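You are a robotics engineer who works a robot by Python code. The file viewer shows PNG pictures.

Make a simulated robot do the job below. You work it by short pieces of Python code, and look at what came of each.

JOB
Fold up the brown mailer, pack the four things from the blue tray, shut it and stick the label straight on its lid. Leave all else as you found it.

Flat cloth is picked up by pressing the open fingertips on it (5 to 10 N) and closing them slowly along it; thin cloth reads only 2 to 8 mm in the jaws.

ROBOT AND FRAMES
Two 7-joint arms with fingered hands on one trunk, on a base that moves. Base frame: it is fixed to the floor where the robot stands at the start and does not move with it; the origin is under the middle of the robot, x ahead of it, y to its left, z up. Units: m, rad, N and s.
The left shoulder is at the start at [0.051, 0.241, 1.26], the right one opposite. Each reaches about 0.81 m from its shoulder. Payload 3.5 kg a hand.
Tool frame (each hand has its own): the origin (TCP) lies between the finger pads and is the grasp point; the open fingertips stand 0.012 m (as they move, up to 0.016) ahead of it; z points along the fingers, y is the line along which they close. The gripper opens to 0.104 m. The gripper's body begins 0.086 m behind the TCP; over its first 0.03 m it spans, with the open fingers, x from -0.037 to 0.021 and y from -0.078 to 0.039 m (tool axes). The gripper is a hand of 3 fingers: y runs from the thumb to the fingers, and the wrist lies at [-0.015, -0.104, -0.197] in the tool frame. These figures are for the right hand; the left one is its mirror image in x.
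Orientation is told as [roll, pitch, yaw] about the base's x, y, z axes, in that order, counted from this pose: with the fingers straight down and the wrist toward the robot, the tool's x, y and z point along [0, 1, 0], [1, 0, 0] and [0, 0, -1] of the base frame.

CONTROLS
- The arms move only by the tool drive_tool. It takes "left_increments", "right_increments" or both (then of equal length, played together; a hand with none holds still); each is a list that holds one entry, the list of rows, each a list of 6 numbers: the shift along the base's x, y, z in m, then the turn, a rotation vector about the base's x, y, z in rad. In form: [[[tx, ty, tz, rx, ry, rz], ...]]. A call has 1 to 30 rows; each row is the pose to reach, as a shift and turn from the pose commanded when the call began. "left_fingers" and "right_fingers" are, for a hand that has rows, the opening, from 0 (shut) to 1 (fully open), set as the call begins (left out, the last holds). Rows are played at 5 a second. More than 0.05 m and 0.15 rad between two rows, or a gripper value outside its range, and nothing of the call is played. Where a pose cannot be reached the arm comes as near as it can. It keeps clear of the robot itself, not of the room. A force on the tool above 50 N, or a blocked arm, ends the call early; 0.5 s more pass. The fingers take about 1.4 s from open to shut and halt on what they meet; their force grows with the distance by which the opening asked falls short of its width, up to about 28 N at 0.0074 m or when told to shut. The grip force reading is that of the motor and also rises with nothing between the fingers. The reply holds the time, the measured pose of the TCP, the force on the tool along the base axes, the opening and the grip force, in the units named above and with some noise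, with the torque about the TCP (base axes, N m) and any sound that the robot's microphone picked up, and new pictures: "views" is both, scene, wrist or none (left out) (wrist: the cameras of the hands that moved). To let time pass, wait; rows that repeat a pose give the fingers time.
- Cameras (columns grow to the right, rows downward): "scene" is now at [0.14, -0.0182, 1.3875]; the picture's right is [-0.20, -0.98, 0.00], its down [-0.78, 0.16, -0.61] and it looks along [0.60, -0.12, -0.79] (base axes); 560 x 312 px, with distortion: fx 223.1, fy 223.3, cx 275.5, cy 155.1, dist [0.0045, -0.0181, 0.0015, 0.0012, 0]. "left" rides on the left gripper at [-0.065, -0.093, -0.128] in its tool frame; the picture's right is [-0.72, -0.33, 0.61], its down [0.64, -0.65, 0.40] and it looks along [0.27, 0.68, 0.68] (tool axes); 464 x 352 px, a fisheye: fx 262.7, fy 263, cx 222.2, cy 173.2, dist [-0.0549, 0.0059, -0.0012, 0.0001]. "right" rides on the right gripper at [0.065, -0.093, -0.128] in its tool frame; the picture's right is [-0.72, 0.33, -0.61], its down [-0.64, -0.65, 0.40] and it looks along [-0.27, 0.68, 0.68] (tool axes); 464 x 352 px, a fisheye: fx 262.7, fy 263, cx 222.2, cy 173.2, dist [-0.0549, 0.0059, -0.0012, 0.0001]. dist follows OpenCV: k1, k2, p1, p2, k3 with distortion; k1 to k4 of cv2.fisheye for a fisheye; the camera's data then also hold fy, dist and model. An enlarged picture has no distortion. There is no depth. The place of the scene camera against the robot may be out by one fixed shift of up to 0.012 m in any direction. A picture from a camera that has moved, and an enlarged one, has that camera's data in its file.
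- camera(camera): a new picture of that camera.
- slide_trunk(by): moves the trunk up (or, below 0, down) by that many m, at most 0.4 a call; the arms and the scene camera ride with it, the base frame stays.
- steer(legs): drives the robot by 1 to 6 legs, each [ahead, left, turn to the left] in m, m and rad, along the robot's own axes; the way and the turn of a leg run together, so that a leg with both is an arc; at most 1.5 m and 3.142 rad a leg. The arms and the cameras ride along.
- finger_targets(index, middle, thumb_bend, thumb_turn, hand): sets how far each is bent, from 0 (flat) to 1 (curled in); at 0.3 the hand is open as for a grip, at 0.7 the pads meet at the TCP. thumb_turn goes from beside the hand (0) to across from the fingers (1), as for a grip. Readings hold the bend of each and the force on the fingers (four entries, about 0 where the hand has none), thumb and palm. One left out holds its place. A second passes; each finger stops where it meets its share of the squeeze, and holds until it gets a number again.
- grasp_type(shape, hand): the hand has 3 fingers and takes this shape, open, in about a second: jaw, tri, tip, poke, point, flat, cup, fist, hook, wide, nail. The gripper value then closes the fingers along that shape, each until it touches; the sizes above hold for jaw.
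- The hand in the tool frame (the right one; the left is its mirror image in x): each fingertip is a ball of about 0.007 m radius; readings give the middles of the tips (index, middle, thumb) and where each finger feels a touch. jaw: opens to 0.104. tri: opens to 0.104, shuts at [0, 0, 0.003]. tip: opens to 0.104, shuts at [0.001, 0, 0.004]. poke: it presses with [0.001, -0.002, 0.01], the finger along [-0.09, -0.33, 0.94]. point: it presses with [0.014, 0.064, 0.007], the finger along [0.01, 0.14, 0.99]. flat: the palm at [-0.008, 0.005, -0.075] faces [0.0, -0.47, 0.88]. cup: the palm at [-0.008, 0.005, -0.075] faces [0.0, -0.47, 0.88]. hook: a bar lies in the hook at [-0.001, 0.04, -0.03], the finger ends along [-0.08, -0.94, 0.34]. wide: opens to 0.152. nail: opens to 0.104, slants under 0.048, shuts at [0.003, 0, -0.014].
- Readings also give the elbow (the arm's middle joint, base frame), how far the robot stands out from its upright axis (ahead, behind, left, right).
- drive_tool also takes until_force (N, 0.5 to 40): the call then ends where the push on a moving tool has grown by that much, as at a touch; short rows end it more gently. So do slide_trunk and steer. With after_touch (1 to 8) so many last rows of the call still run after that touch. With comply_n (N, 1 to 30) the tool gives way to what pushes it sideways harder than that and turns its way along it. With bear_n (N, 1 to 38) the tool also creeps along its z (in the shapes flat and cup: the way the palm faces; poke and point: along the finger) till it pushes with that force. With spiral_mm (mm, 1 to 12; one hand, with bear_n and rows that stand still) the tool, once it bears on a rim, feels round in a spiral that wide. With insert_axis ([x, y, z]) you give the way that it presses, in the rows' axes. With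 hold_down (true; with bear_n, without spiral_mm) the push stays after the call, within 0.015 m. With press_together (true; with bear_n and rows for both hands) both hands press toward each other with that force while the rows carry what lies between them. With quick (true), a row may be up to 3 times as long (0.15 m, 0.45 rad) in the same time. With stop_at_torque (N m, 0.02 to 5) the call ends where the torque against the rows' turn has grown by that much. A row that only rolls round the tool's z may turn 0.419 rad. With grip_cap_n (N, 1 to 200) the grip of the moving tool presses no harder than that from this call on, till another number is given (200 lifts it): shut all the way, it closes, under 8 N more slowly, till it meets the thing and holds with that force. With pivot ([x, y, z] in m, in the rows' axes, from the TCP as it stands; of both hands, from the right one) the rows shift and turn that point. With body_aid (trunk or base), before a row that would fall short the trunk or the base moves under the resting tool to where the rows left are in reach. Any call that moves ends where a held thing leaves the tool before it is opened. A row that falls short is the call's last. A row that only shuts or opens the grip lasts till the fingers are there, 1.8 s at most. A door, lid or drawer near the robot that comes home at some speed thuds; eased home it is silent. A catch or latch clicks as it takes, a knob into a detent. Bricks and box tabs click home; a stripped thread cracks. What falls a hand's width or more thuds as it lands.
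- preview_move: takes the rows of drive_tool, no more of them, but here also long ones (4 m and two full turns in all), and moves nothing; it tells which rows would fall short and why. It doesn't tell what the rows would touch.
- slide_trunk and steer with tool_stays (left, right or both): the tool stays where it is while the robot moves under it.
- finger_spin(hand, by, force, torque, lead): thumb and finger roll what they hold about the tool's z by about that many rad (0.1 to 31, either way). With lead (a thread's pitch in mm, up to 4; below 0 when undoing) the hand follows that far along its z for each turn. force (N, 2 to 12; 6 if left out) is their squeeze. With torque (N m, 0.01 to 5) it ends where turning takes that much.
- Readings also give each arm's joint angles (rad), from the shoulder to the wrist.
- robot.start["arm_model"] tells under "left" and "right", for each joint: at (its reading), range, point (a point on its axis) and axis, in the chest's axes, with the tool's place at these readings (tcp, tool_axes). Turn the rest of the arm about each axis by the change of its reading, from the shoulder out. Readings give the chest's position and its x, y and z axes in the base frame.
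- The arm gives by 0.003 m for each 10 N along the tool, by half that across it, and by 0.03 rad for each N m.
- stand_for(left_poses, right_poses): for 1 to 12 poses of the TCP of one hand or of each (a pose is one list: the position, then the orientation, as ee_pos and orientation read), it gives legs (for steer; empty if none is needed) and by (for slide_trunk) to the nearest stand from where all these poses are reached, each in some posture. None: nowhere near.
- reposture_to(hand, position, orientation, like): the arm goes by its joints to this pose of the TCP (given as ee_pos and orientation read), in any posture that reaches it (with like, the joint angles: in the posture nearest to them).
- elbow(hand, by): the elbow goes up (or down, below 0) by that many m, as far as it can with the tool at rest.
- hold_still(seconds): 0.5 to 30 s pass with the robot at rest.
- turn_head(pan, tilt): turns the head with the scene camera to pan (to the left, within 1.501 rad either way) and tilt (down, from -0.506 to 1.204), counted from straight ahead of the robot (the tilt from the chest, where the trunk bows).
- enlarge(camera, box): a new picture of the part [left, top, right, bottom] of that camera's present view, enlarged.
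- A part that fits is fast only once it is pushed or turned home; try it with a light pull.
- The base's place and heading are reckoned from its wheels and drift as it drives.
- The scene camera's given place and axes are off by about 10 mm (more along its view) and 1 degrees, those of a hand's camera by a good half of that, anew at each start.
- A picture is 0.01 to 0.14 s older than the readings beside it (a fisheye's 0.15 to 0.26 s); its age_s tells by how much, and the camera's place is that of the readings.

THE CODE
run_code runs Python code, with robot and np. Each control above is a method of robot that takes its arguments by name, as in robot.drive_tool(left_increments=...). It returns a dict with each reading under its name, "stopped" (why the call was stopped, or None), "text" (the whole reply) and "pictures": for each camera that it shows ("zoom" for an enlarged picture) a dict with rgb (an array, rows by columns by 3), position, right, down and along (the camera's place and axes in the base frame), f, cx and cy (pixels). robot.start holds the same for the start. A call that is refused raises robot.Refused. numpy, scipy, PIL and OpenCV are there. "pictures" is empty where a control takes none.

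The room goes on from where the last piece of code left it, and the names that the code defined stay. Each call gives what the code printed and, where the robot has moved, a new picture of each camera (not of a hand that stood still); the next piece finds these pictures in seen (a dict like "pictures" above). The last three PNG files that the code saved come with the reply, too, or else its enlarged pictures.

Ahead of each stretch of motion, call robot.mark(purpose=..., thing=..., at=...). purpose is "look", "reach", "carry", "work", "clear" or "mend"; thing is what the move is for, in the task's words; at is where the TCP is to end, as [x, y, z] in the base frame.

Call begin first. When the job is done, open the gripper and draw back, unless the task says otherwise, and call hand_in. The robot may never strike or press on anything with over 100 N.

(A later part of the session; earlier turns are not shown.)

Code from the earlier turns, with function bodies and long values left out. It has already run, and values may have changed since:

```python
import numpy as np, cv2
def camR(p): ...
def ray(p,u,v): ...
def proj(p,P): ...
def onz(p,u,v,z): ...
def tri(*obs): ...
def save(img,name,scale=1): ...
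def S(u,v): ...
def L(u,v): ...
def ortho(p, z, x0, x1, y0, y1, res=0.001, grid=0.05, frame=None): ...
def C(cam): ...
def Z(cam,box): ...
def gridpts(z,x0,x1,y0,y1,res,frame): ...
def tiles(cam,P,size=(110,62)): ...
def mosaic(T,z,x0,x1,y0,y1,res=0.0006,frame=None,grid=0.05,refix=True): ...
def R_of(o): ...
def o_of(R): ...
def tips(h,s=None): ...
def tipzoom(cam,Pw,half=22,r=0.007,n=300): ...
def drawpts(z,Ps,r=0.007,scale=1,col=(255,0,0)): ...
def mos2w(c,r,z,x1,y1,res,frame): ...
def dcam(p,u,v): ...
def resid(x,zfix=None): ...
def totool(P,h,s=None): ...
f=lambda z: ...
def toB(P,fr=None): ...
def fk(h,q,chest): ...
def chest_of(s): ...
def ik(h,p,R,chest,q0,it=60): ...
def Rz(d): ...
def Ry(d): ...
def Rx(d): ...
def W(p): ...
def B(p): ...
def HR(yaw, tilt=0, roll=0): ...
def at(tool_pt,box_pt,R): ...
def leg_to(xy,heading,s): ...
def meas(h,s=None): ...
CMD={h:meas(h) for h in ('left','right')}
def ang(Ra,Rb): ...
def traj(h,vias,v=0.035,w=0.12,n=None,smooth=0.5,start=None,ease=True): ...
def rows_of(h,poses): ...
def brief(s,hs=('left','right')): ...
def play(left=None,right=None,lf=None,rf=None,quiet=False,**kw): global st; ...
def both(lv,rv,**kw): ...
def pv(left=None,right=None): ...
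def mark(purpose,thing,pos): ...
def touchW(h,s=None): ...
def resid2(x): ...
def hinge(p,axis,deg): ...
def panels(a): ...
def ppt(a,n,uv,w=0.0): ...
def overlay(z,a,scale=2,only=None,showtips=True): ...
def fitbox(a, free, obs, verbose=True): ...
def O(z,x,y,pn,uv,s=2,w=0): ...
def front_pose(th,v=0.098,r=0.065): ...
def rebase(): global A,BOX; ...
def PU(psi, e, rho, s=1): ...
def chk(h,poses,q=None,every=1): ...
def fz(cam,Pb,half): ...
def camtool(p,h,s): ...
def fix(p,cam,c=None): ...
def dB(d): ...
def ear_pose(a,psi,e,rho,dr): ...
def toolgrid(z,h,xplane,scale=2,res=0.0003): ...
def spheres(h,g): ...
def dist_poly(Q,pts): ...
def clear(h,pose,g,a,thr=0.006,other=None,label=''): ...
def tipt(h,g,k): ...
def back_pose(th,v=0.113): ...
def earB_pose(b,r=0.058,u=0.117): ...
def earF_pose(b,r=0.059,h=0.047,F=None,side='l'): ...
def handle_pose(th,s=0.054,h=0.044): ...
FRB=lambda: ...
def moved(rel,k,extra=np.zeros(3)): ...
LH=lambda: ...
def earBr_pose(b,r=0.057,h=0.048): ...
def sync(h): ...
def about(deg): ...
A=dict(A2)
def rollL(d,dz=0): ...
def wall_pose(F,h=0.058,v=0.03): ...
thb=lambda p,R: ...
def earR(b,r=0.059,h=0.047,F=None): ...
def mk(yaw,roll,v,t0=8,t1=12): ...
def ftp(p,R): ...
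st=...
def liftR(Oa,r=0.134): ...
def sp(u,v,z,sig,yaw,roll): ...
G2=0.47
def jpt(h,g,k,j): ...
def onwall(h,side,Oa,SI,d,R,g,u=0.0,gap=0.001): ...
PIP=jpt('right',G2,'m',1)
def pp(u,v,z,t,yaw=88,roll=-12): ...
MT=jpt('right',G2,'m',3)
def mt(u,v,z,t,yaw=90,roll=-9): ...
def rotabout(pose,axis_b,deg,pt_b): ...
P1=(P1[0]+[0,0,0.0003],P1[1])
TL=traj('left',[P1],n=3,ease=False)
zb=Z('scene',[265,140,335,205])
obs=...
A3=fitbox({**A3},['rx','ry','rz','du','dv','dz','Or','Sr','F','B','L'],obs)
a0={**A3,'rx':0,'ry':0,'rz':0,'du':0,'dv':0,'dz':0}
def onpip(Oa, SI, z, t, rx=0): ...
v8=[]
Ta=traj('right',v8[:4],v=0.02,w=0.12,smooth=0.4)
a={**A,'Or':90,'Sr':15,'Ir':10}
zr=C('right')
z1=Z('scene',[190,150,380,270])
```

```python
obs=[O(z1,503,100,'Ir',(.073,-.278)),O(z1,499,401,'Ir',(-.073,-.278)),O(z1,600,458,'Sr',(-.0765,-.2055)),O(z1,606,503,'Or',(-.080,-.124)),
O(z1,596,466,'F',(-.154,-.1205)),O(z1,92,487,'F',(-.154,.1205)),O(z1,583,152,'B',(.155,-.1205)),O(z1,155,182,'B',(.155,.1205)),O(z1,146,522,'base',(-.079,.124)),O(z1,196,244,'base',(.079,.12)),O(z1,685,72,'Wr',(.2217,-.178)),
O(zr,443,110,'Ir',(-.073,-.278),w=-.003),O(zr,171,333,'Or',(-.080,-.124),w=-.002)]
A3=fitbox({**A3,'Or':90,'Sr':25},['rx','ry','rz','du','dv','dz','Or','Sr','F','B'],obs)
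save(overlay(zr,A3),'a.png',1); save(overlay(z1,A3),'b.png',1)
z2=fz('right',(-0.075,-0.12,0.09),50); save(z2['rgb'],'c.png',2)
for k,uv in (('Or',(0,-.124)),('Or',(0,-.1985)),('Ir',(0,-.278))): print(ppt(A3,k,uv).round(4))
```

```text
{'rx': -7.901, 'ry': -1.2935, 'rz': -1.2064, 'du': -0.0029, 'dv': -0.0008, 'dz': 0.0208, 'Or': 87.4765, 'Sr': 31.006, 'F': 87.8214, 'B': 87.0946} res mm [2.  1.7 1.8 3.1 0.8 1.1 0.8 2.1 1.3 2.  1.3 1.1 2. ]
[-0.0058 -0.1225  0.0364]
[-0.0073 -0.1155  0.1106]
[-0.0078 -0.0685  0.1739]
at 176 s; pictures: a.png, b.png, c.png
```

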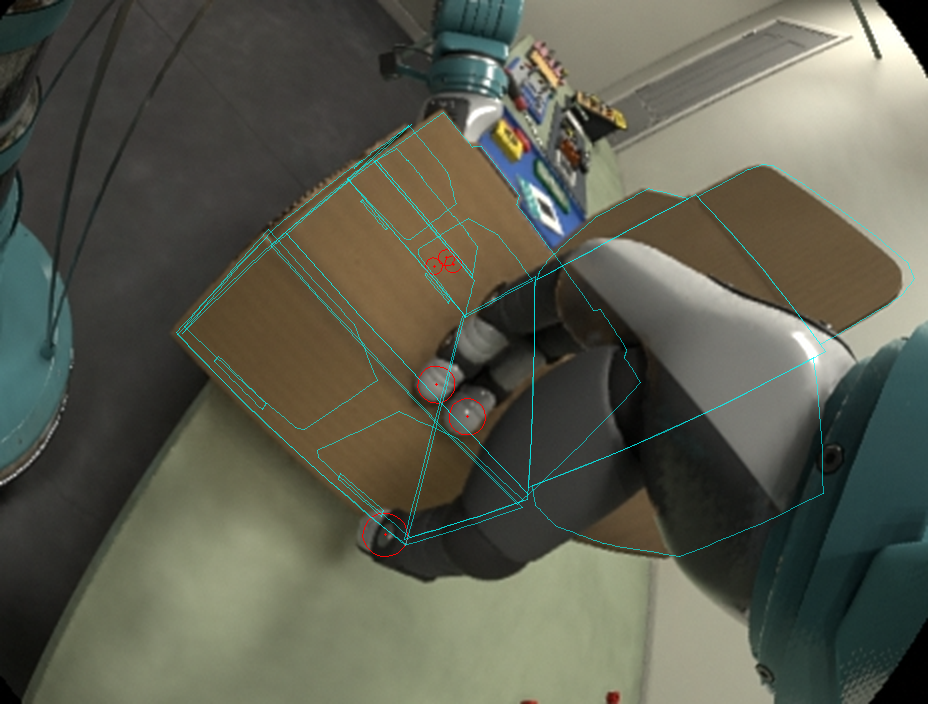

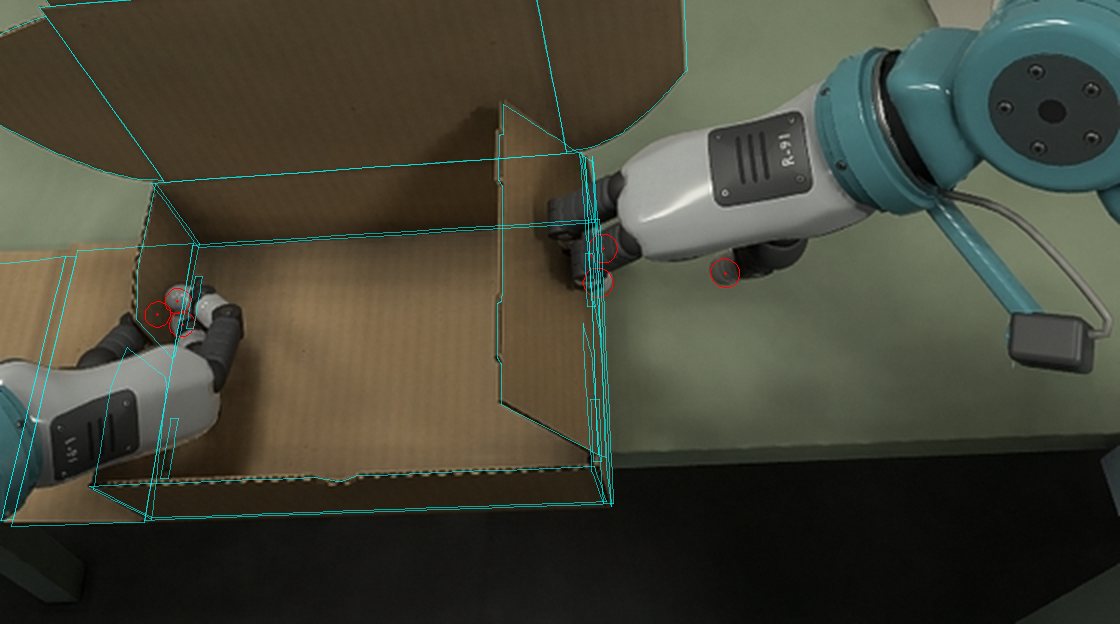

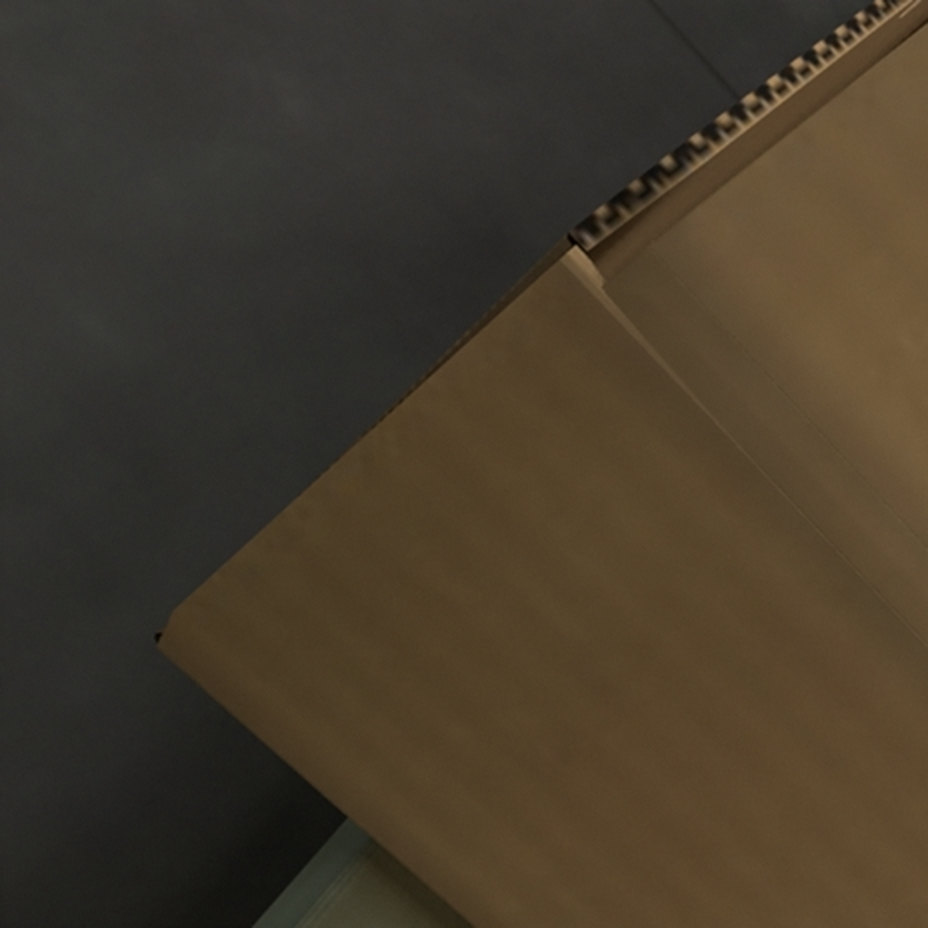

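```python
v9=[]
for Oa,SI,d,t in [(90,38,0.052,16),(90,56,0.050,24),(90,74,0.046,26),(90,92,0.040,23)]:
    ps,a=onwall('right','r',Oa,SI,d,HR(90,t,-9),G2,u=-0.002); v9.append(ps); print(B(ps[0]+ps[1]@MT).round(3),B(ps[0]+ps[1]@jpt('right',G2,'t',3)).round(3))
T9=traj('right',v9,v=0.011,w=0.1,smooth=0.4); r=pv(right=T9); print(len(T9))
mark('work','inner wall of the right side of the mailer',T9[-1][0])
play(right=T9)
a={**A,'Or':90,'Sr':55,'Ir':37}
zr=C('right'); save(overlay(zr,a),'a.png',1)
z1=Z('scene',[190,150,380,270]); save(overlay(z1,a),'b.png',1)
```

```text
[ 0.006 -0.097  0.128] [-0.002 -0.158  0.11 ]
[ 0.006 -0.084  0.116] [-0.001 -0.142  0.09 ]
[ 0.006 -0.077  0.102] [-0.    -0.135  0.074]
[ 0.006 -0.077  0.088] [-0.001 -0.136  0.063]
PREVIEW 8 rows: every row is in reach
right fingertips at the last pose, as now bent (base frame): [[0.599, -0.137, 0.887], [0.616, -0.135, 0.889], [0.624, -0.192, 0.864]]
8
t 177.8 stopped: None
  left tcpB [0.0245 0.1176 0.0232] err [-0.0015 -0.      0.0001] 0.016 F [ 0.9 -1.5 11. ] w 0.0 g 10.8 ff [6.7, 2.6, 0.0, 0.1, 13.2, 10.7]
     tipsB [[0.0246, 0.1155, 0.016], [0.0325, 0.1137, 0.0308], [0.0275, 0.1279, 0.0234]]
  right tcpB [-0.004  -0.1076  0.0785] err [-0.0009  0.0002  0.0012] 0.006 F [-0.   1.1  2.9] w 0.0512 g 0.1 ff [2.3, 0.1, 0.0, 0.0, 0.1, 0.0]
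     tipsB [[-0.0122, -0.0739, 0.0879], [0.0054, -0.077, 0.0895], [-0.0018, -0.1357, 0.0636]]
   | left_touch: [[-0.0061, -0.0017, 0.004], [0.01, -0.0028, 0.0006], [0.0019, -0.0049, 0.0029]]
   | right_touch: [[0.0097, 0.0378, 0.0118], -, -]
   | right joints allow a turn about the tool's z of: [1.222, -4.189]
at 178 s; pictures: scene, right, a.png, b.png
```

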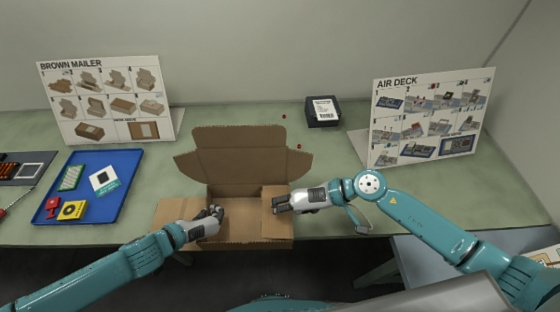

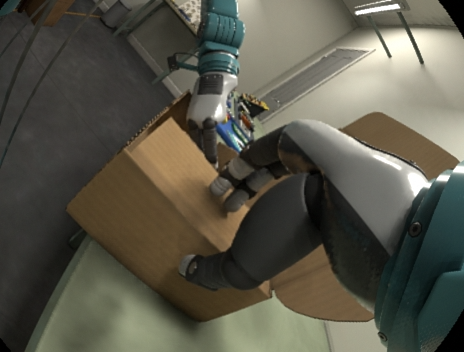

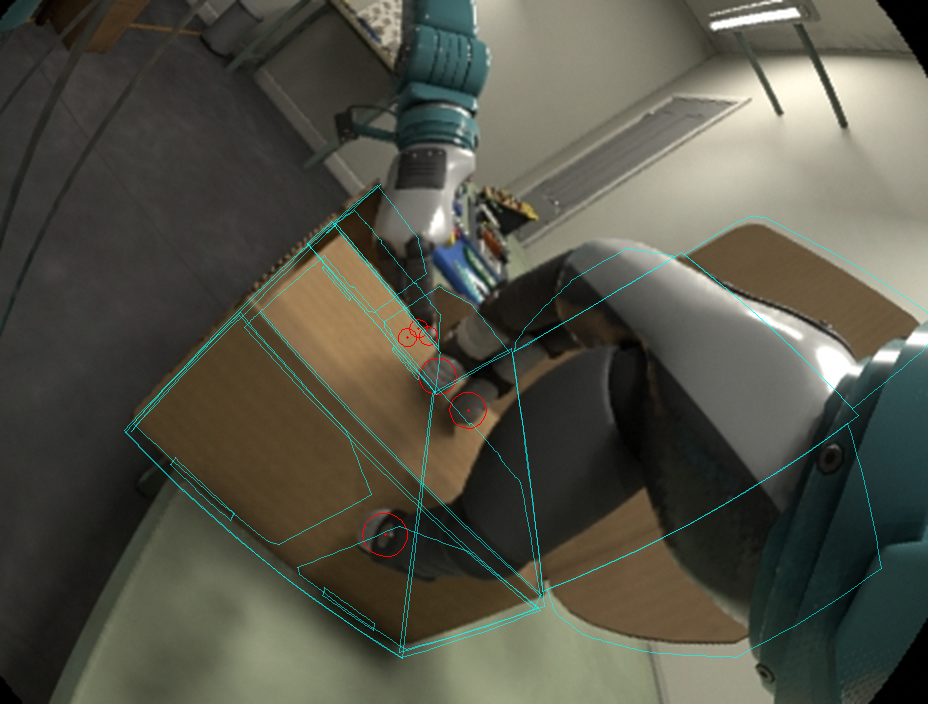

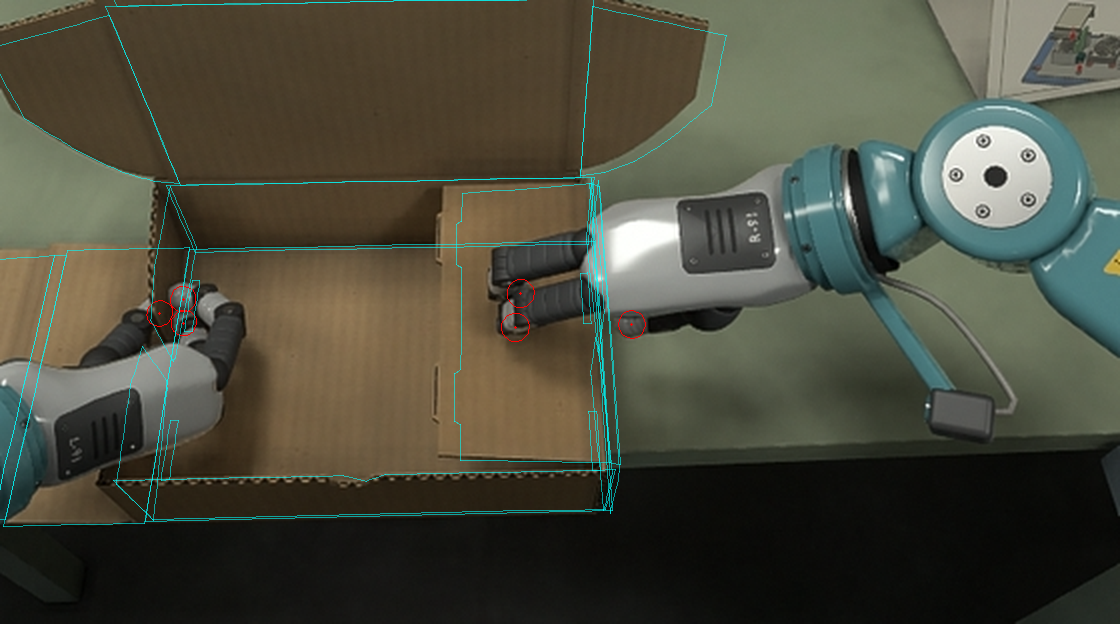

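```python
obs=[O(z1,442,186,'Ir',(.073,-.278),w=-.003),O(z1,439,455,'Ir',(-.073,-.278),w=-.003),O(z1,602,511,'Or',(-.080,-.124)),
O(z1,599,468,'F',(-.154,-.1205)),O(z1,99,483,'F',(-.154,.1205)),O(z1,588,177,'B',(.155,-.1205)),O(z1,155,181,'B',(.155,.1205)),O(z1,138,522,'base',(-.079,.124)),O(z1,184,247,'base',(.079,.12)),O(z1,697,94,'Wr',(.2217,-.178)),
O(zr,336,230,'Ir',(-.073,-.278),w=-.003),O(zr,132,416,'Or',(-.080,-.124),w=-.002),O(zr,403,645,'Or',(.080,-.124),w=-.002),O(zr,538,597,'Or',(.080,-.1985),w=-.003),O(zr,246,305,'Or',(-.080,-.1985),w=-.003)]
A3=fitbox({**A3,'Or':90,'Sr':55,'Ir':35},['rx','ry','rz','du','dv','dz','Or','Sr','Ir','F','B'],obs)
save(overlay(zr,A3),'a.png',1); save(overlay(z1,A3),'b.png',1)
z2=fz('right',(-0.075,-0.12,0.07),40); save(z2['rgb'],'c.png',2)
for k,uv in (('Or',(0,-.124)),('Or',(0,-.1985)),('Ir',(0,-.2055)),('Ir',(0,-.278))): print(ppt(A3,k,uv).round(4))
```

```text
{'rx': -0.132, 'ry': -0.4313, 'rz': -0.005, 'du': -0.0009, 'dv': 0.0061, 'dz': 0.0012, 'Or': 92.0331, 'Sr': 77.6735, 'Ir': 6.1962, 'F': 89.8677, 'B': 84.7218} res mm [1.4 1.5 2.7 1.8 0.9 3.6 0.2 2.4 1.7 1.4 3.5 2.3 2.3 1.6 1. ]
[-0.0009 -0.1166  0.0001]
[-0.0015 -0.1138  0.0746]
[-0.0015 -0.1081  0.0746]
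[-0.0015 -0.0358  0.0796]
at 178 s; pictures: a.png, b.png, c.png
```

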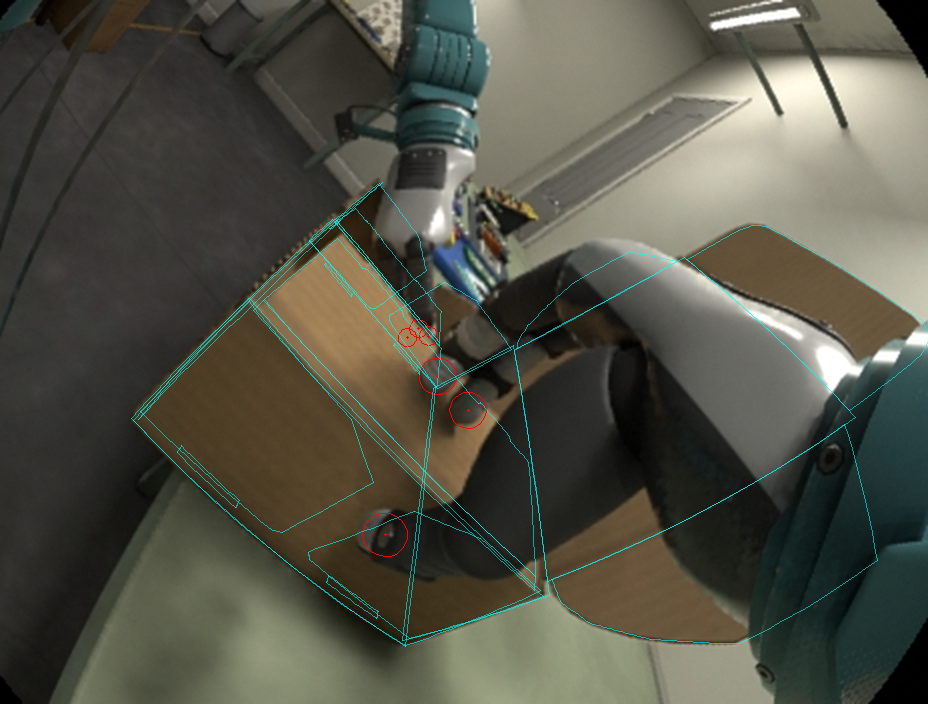

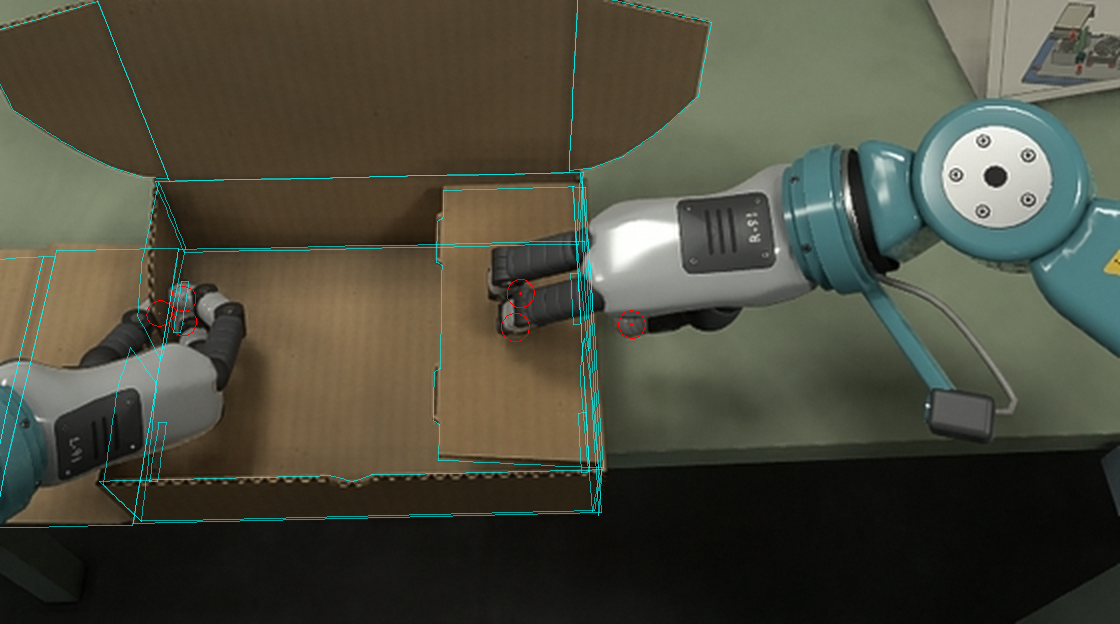

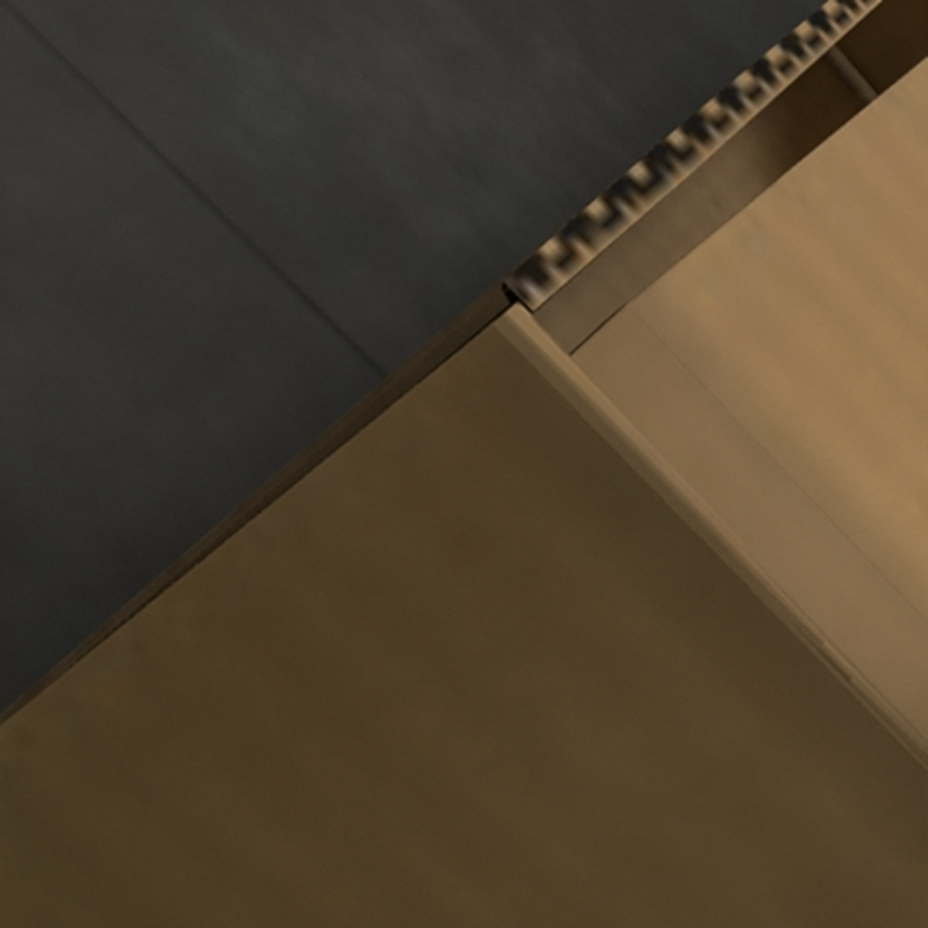

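```python
A.update(du=-0.001,dv=0.0065,rz=0,F=90,B=89,L=0); rebase()
P1=rotabout(CMD['left'],(0,1,0),4.6,(-0.058,0.125,0.05))
TT=np.array(st['right_fingertips'][2]); print(TT,B(CMD['right'][0]+CMD['right'][1]@TT))
def th(v,z,t,u=-0.001,roll=-9): R=HR(90,t,roll); return (at(TT,(u,v,z),R),R)
Ta=traj('right',[th(-0.1325,0.062,21)],n=4,ease=False); TL=traj('left',[P1],n=4,ease=False)
mark('work','inner wall of the right side of the mailer',th(-0.132,0.043,-9)[0])
play(left=TL,right=Ta)
vb=[th(-0.132,0.057,10),th(-0.132,0.050,0),th(-0.132,0.043,-9)]
for ps in vb: print(B(ps[0]+ps[1]@MT).round(3))
Tb=traj('right',vb,v=0.008,w=0.07,smooth=0.4); print(len(Tb))
if np.linalg.norm(st['right_contact_force'])<10 and not st['stopped']:
    play(right=Tb[:len(Tb)//2+1])
a={**A,'Or':90,'Sr':90,'Ir':30}
zr=C('right'); save(overlay(zr,a),'a.png',1)
z1=Z('scene',[190,150,380,270]); save(overlay(z1,a),'b.png',1)
```

```text
[ 0.0002 -0.0317  0.0027] [ 0.     -0.1424  0.0626]
t 179.2 stopped: None
  left tcpB [0.0226 0.1106 0.0184] err [-0.002  -0.0005  0.002 ] 0.009 F [-1.6  0.1 13. ] w 0.0 g 10.5 ff [6.8, 4.0, 0.0, 0.0, 14.1, 6.5]
     tipsB [[0.0219, 0.107, 0.0107], [0.0295, 0.1081, 0.0265], [0.0267, 0.1204, 0.0194]]
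  right tcpB [-0.0037 -0.1034  0.0754] err [-0.0007  0.0004 -0.0003] 0.006 F [-0.2 -0.7  1.9] w 0.0491 g 0.1 ff [1.7, 0.0, 0.0, 0.0, 0.1, 0.0]
     tipsB [[-0.011, -0.0742, 0.083], [0.0059, -0.0725, 0.0853], [-0.0017, -0.132, 0.0615]]
   | left_touch: [[-0.0057, -0.0016, 0.0045], [0.0096, -0.0029, -0.0003], [0.0042, -0.0053, 0.0026]]
   | right_touch: [[0.0097, 0.0311, 0.0115], -, -]
   | left joints allow a turn about the tool's z of: [3.84, -1.396]
   | right joints allow a turn about the tool's z of: [1.222, -4.189]
[ 0.008 -0.07   0.068]
[ 0.01  -0.069  0.05 ]
[ 0.012 -0.07   0.034]
9
t 180.7 stopped: None
  left tcpB [0.0226 0.1105 0.0183] err [-0.0021 -0.0006  0.0019] 0.009 F [-0.7  0.8 12.5] w 0.0 g 10.7 ff [6.9, 3.4, 0.0, 0.0, 14.1, 6.9]
     tipsB [[0.0228, 0.1073, 0.0109], [0.0306, 0.1065, 0.025], [0.0266, 0.1203, 0.0193]]
  right tcpB [-0.0027 -0.1     0.0591] err [-0.0012  0.0007  0.0013] 0.005 F [-0.7  0.6  2.8] w 0.0494 g 0.1 ff [2.2, 0.0, 0.1, 0.1, 0.2, 0.0]
     tipsB [[-0.0084, -0.0672, 0.0567], [0.0083, -0.068, 0.0597], [-0.002, -0.1314, 0.0541]]
   | left_touch: [[-0.0046, -0.0015, 0.0042], [0.0088, -0.0034, 0.0005], [0.0036, -0.0055, 0.0031]]
   | right_touch: [[0.0081, 0.0324, 0.0108], -, -]
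   | right joints allow a turn about the tool's z of: [0.698, -4.712]
at 181 s; pictures: scene, right, left, a.png, b.png
```

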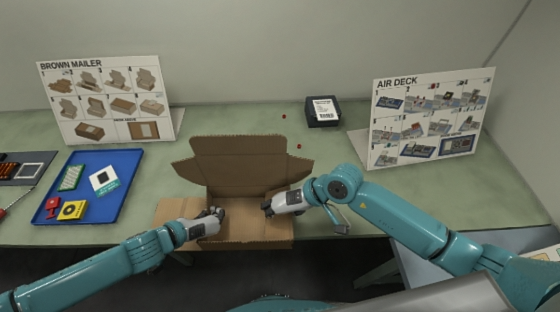

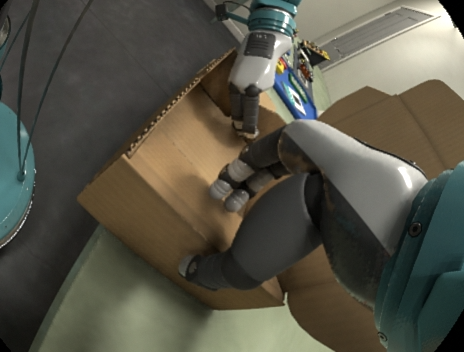

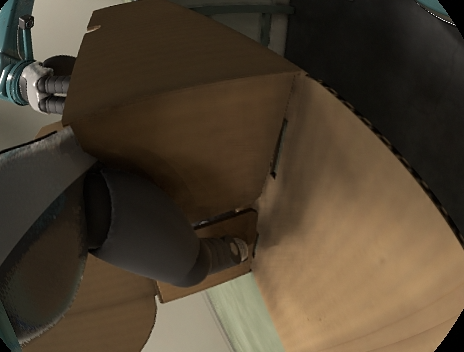

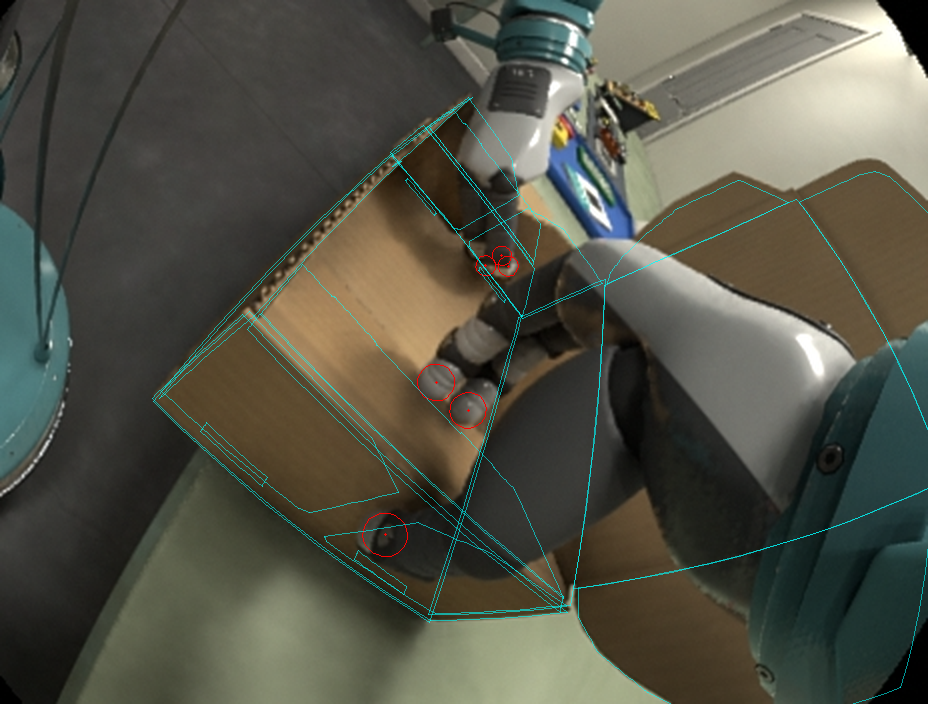

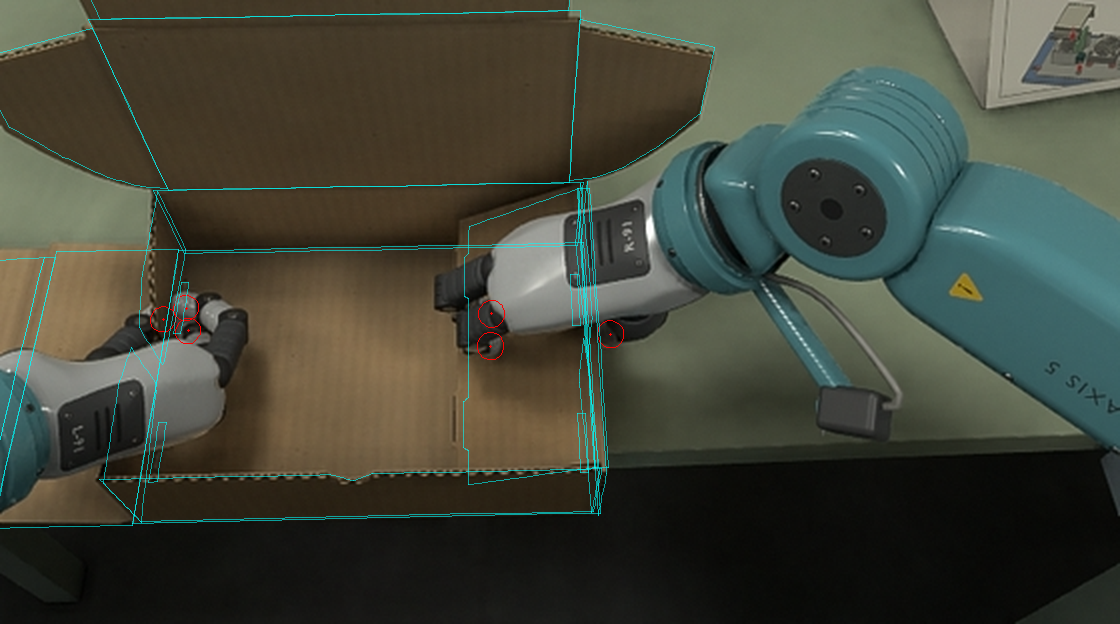

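```python
Tb=traj('right',[th(-0.1315,0.049,-2),th(-0.1315,0.043,-8)],v=0.007,w=0.07,smooth=0.4); print(len(Tb))
play(right=Tb,grip_cap_n=14)
print(st['right_bend'])
if np.linalg.norm(st['right_contact_force'])<12 and not st['stopped'] and max(st['right_finger forces'][:2])>0.5:
    st=robot.finger_targets(index=0.86,middle=0.86,hand='right'); brief(st,['left','right']); print(st['right_fingertips'],st['right_bend']); print(st['text'][:300])
a={**A,'Or':90,'Sr':90,'Ir':90}
zr=C('right'); save(overlay(zr,a),'a.png',1)
z1=Z('scene',[190,150,380,270]); save(overlay(z1,a),'b.png',1)
```

```text
5
t 182.0 stopped: None
  left tcpB [0.0226 0.1106 0.0183] err [-0.002  -0.0005  0.0019] 0.009 F [-1.2 -0.3 13. ] w 0.0 g 11.1 ff [7.0, 3.5, 0.0, 0.0, 14.0, 7.1]
     tipsB [[0.0228, 0.1074, 0.0109], [0.0306, 0.1066, 0.025], [0.0267, 0.1204, 0.0193]]
  right tcpB [-0.0012 -0.0988  0.0426] err [-0.0007  0.0009  0.0013] 0.006 F [0.2 0.8 2.6] w 0.0487 g 0.0 ff [1.9, 0.0, 0.1, 0.0, 0.1, 0.0]
     tipsB [[-0.0057, -0.0695, 0.0332], [0.011, -0.0678, 0.0367], [-0.0013, -0.1314, 0.0437]]
   | left_touch: [[-0.0049, -0.0008, 0.0039], [0.0093, -0.0029, 0.0015], [0.0025, -0.0053, 0.0024]]
   | right_touch: [[0.007, 0.0271, 0.0091], -, -]
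   | right joints allow a turn about the tool's z of: [0.349, -5.061]
[0.52, 0.51, 0.5, 1.0]
t 183.1 stopped: None
  left tcpB [0.0226 0.1107 0.0183] err [-0.002  -0.0004  0.0019] 0.009 F [-0.6 -0.8 12.2] w 0.0 g 10.4 ff [7.2, 3.0, 0.0, 0.0, 13.6, 7.1]
     tipsB [[0.0228, 0.1075, 0.0109], [0.0306, 0.1067, 0.025], [0.0267, 0.1205, 0.0193]]
  right tcpB [-0.0012 -0.0995  0.0425] err [-0.0006  0.0002  0.0012] 0.006 F [-0.7  3.   0.2] w 0.0434 g 1.2 ff [0.0, 2.8, 0.0, 0.0, 0.5, 0.0]
     tipsB [[-0.0061, -0.0757, 0.0325], [0.0097, -0.0833, 0.0427], [-0.0012, -0.1321, 0.0436]]
   | left_mean force: [-0.38, -0.36, 12.81]
   | left_touch: [[-0.0061, -0.0011, 0.0039], [0.0088, -0.0012, 0.0006], [0.0031, -0.0054, 0.0028]]
   | right_mean force: [-0.5, 1.28, 1.47]
   | right_touch: [-, [-0.0071, 0.013, 0.0068], [-0.0002, -0.0257, 0.0016]]
[[0.0064, 0.0249, 0.0058], [-0.0108, 0.0163, -0.0007], [-0.0001, -0.0324, 0.0033]] [0.55, 0.67, 0.54, 1.0]
t: 183.1
left_ee_pos: [0.5833, 0.0594, 0.8203]
left_orientation: [0.87, 0.077, -1.273]
left_contact_force: [-0.4, -0.9, 12.2]
left_mean force: [-0.38, -0.36, 12.81]
left_wrist_torque: [-0.02, 0.48, 0.13]
left_gripper_width: 0.0
left_grip_force: 10.4
left_shape: jaw
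left_bend: [0.7, 0.72, 0.69, 1.0]
at 183 s; pictures: scene, right, a.png, b.png
```

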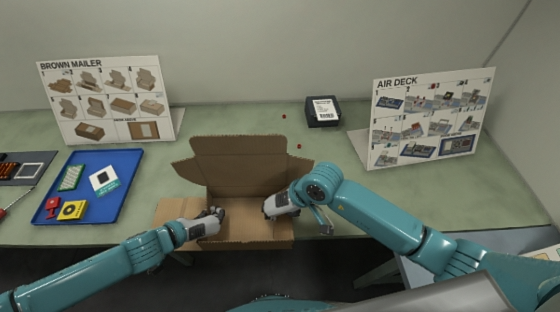

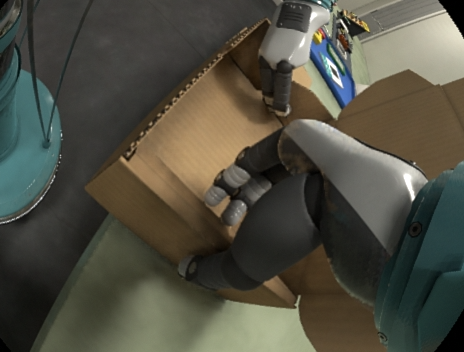

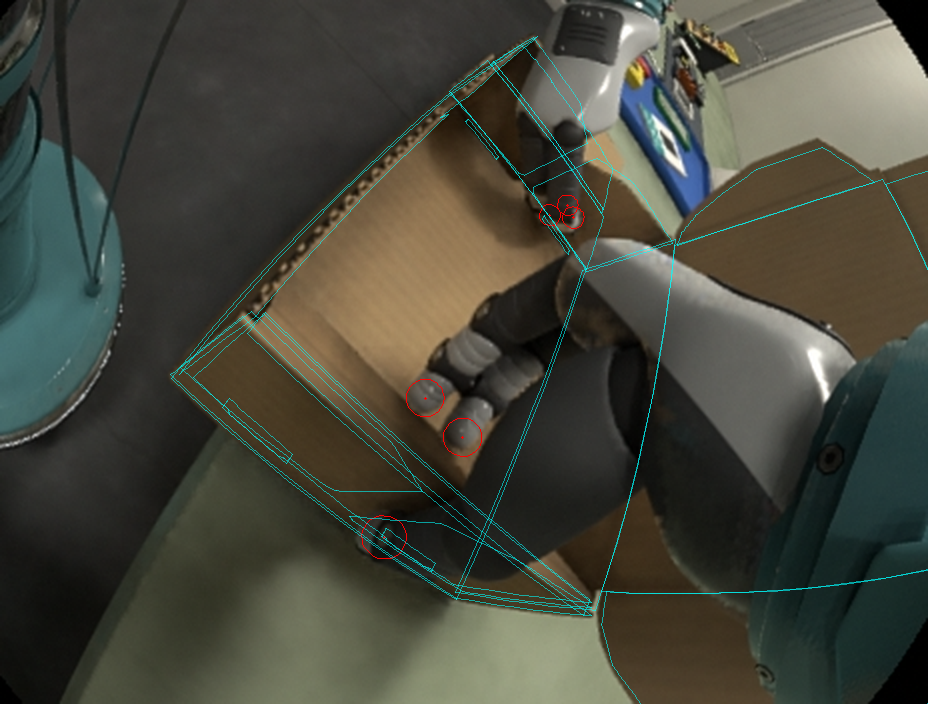

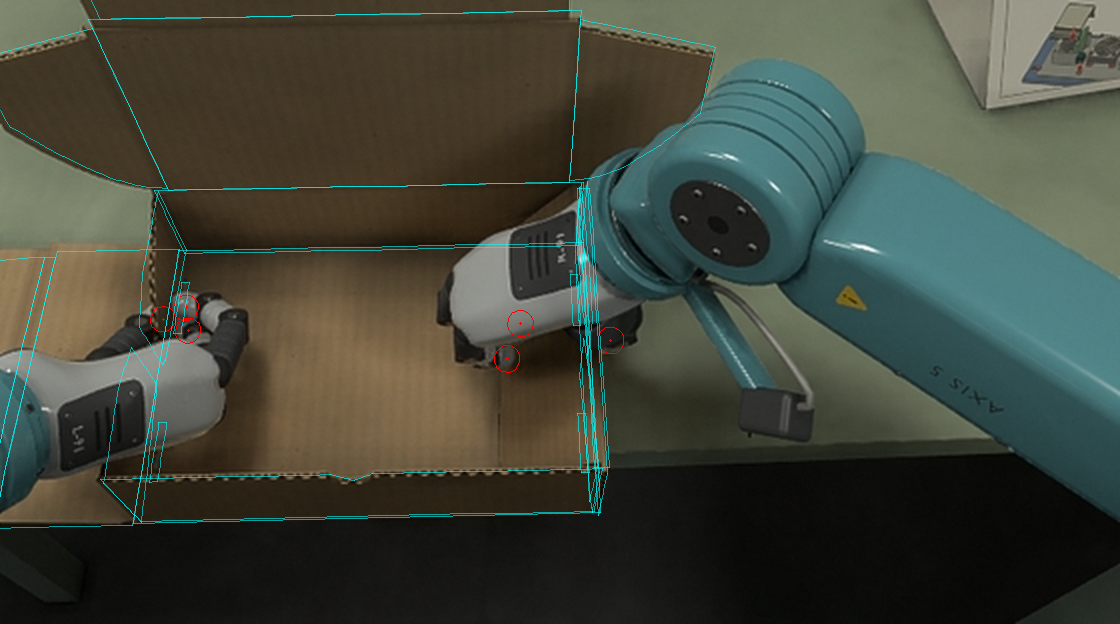

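```python
r=robot.camera(camera='right'); print([k for k in r.keys()][:8])
for k in ('t','right_bend','right_fingertips','right_finger forces','right_grip_force'): print(k,r.get(k))
if 'right_bend' not in r:
    r=pv(right=[CMD['right']])
```

```text
['stopped', 'text', 'taken', 'pictures']
t None
right_bend None
right_fingertips None
right_finger forces None
right_grip_force None
PREVIEW 1 rows: every row is in reach
right fingertips at the last pose, as now bent (base frame): [[0.602, -0.129, 0.834], [0.619, -0.134, 0.844], [0.62, -0.183, 0.845]]
at 183 s; pictures: scene
```

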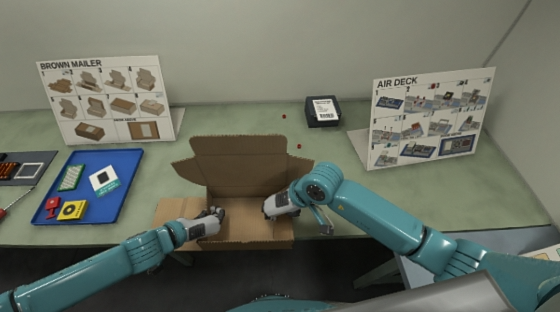

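```python
for k in range(3):
    st=robot.finger_targets(index=0.9,middle=0.9,hand='right')
    print(st['t'],st['right_fingertips'],st['right_bend'],st['right_finger forces'],st['right_contact_force'],[ (k_,st[k_]) for k_ in st if 'sound' in k_ or 'heard' in k_])
    y=min(st['right_fingertips'][0][1],st['right_fingertips'][1][1])
    if y<-0.004 or sum(st['right_finger forces'][:2])>10 or (k>0 and abs(y-y0)<0.001): break
    y0=y
brief(st,['left','right'])
zr=C('right'); save(overlay(zr,a),'a.png',1)
z1=Z('scene',[190,150,380,270]); save(overlay(z1,a),'b.png',1)
```

```text
184.3 [[0.007, 0.0092, 0.0018], [-0.0111, 0.005, -0.0059], [-0.0001, -0.0324, 0.0033]] [0.7, 0.73, 0.55, 1.0] [2.3, 0.9, 0.0, 0.0, 0.8, 0.0] [-1.1, 2.3, 0.7] []
185.2 [[0.0073, 0.0052, -0.0007], [-0.0102, -0.0004, -0.0103], [-0.0001, -0.0324, 0.0033]] [0.72, 0.76, 0.55, 1.0] [1.2, 2.6, 0.1, 0.0, 0.9, 0.1] [-1.1, 2.3, 1.5] []
186.1 [[0.0052, -0.0006, -0.0021], [-0.0095, -0.0038, -0.0136], [-0.0001, -0.0324, 0.0033]] [0.74, 0.78, 0.55, 1.0] [1.1, 3.2, 0.0, 0.0, 1.7, 0.0] [-1.0, 1.7, 1.6] []
t 186.1 stopped: None
  left tcpB [0.0227 0.1105 0.0183] err [-0.0019 -0.0005  0.0019] 0.009 F [ 0.6  0.3 12.6] w 0.0 g 11.0 ff [7.0, 3.1, 0.1, 0.1, 13.7, 7.2]
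     tipsB [[0.0229, 0.1074, 0.0109], [0.0307, 0.1066, 0.025], [0.0268, 0.1204, 0.0193]]
  right tcpB [-0.0013 -0.0997  0.0427] err [-0.0008  0.      0.0014] 0.004 F [-0.6  1.9  1.6] w 0.0181 g 2.8 ff [1.1, 3.2, 0.0, 0.0, 1.7, 0.0]
     tipsB [[-0.0068, -0.1, 0.044], [0.0059, -0.1016, 0.058], [-0.0014, -0.1323, 0.0438]]
   | left_mean force: [0.05, -0.36, 12.66]
   | left_touch: [[-0.005, -0.0011, 0.0037], [0.0092, -0.0018, 0.0016], [0.0034, -0.0048, 0.0021]]
   | right_mean force: [-1.23, 2.56, 0.93]
   | right_touch: [[0.0058, -0.0046, 0.0002], [-0.006, -0.011, -0.0078], [0.0004, -0.0259, 0.0022]]
at 186 s; pictures: scene, right, a.png, b.png
```

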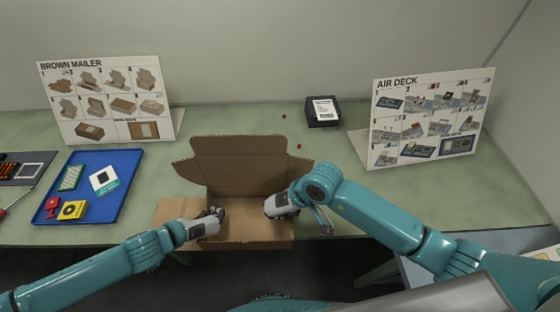

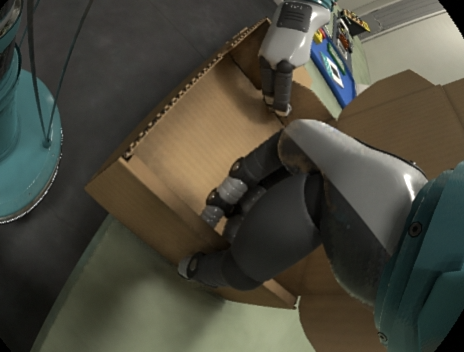

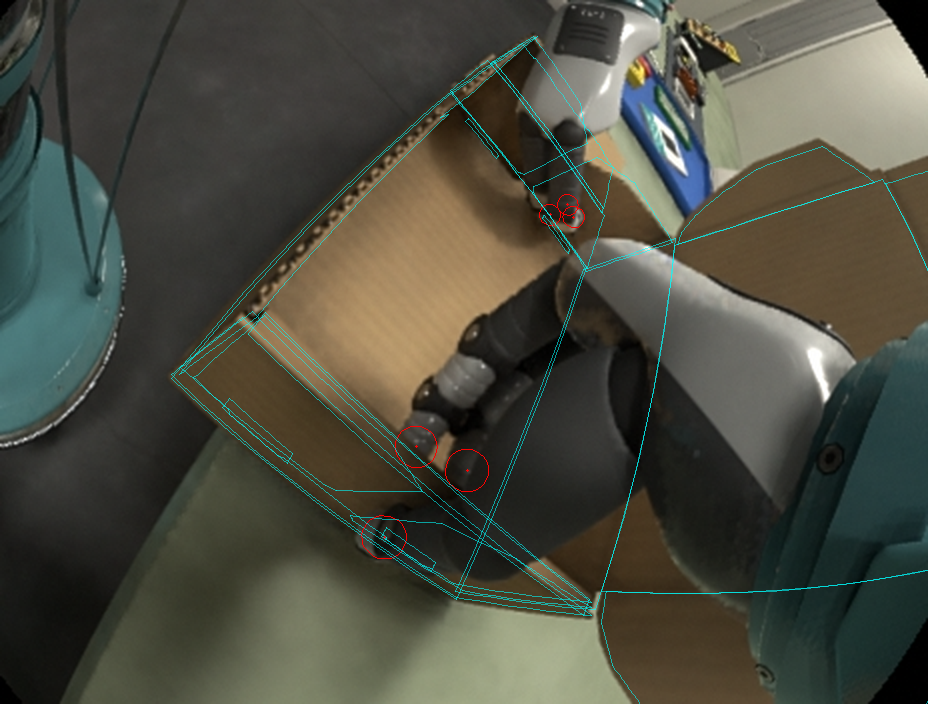

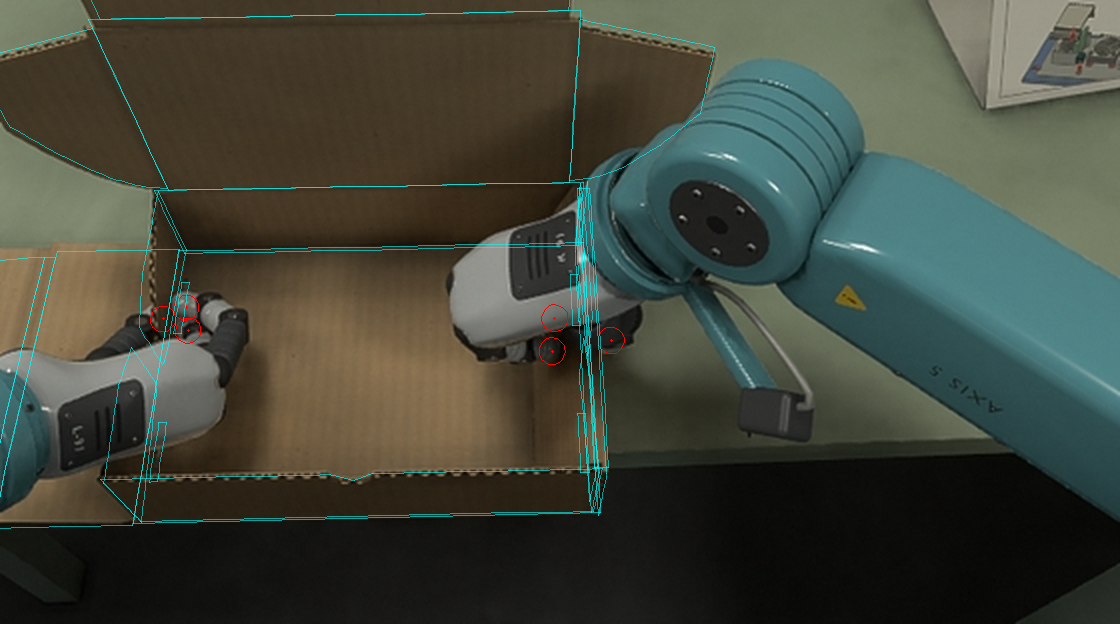

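```python
tgt=(W((0.0,-0.1195,0.030)),HR(90,-1,-6))
Tc=traj('right',[tgt],n=4,ease=False)
mark('work','inner wall of the right side of the mailer',tgt[0])
play(right=Tc+[tgt]*4,rf=0.0,grip_cap_n=7.5)
print(st['right_fingertips'],st['right_bend']); print([l for l in st['text'].split('\n') if 'sound' in l or 'click' in l or 'hear' in l])
zr=C('right'); save(overlay(zr,a),'a.png',1)
z1=Z('scene',[190,150,380,270]); save(overlay(z1,a),'b.png',1)
```

```text
t 187.8 stopped: None
  left tcpB [0.0227 0.111  0.0186] err [-0.0019 -0.      0.0022] 0.009 F [ 0.4 -0.6 13.3] w 0.0 g 10.9 ff [7.1, 2.6, 0.1, 0.0, 13.4, 7.3]
     tipsB [[0.0226, 0.1094, 0.0112], [0.0307, 0.1071, 0.0253], [0.0253, 0.1214, 0.0192]]
  right tcpB [-0.0007 -0.1142  0.0386] err [-0.0007  0.0053  0.0086] 0.017 F [-2.   9.  16.3] w 0.0193 g 7.2 ff [14.5, 3.3, 0.0, 0.1, 5.0, 0.0]
     tipsB [[-0.0064, -0.0992, 0.034], [0.0114, -0.0988, 0.0374], [-0.0005, -0.1321, 0.0365]]
   | left_mean force: [1.07, -0.16, 13.18]
   | left_touch: [[-0.0057, -0.001, 0.0038], [0.0098, -0.0015, 0.0008], [0.0023, -0.0057, 0.0032]]
   | right_mean force: [-3.4, 8.62, 15.86]
   | right_touch: [[0.0062, 0.0106, 0.0057], [-0.011, 0.0098, 0.0055], [0.0001, -0.0119, 0.0024]]
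   | right joints allow a turn about the tool's z of: [0.524, -4.712]
[[0.0063, 0.015, 0.0039], [-0.0118, 0.0155, 0.0025], [0.0, -0.0179, 0.0021]] [0.63, 0.64, 0.61, 1.0]
[]
at 188 s; pictures: scene, right, a.png, b.png
```

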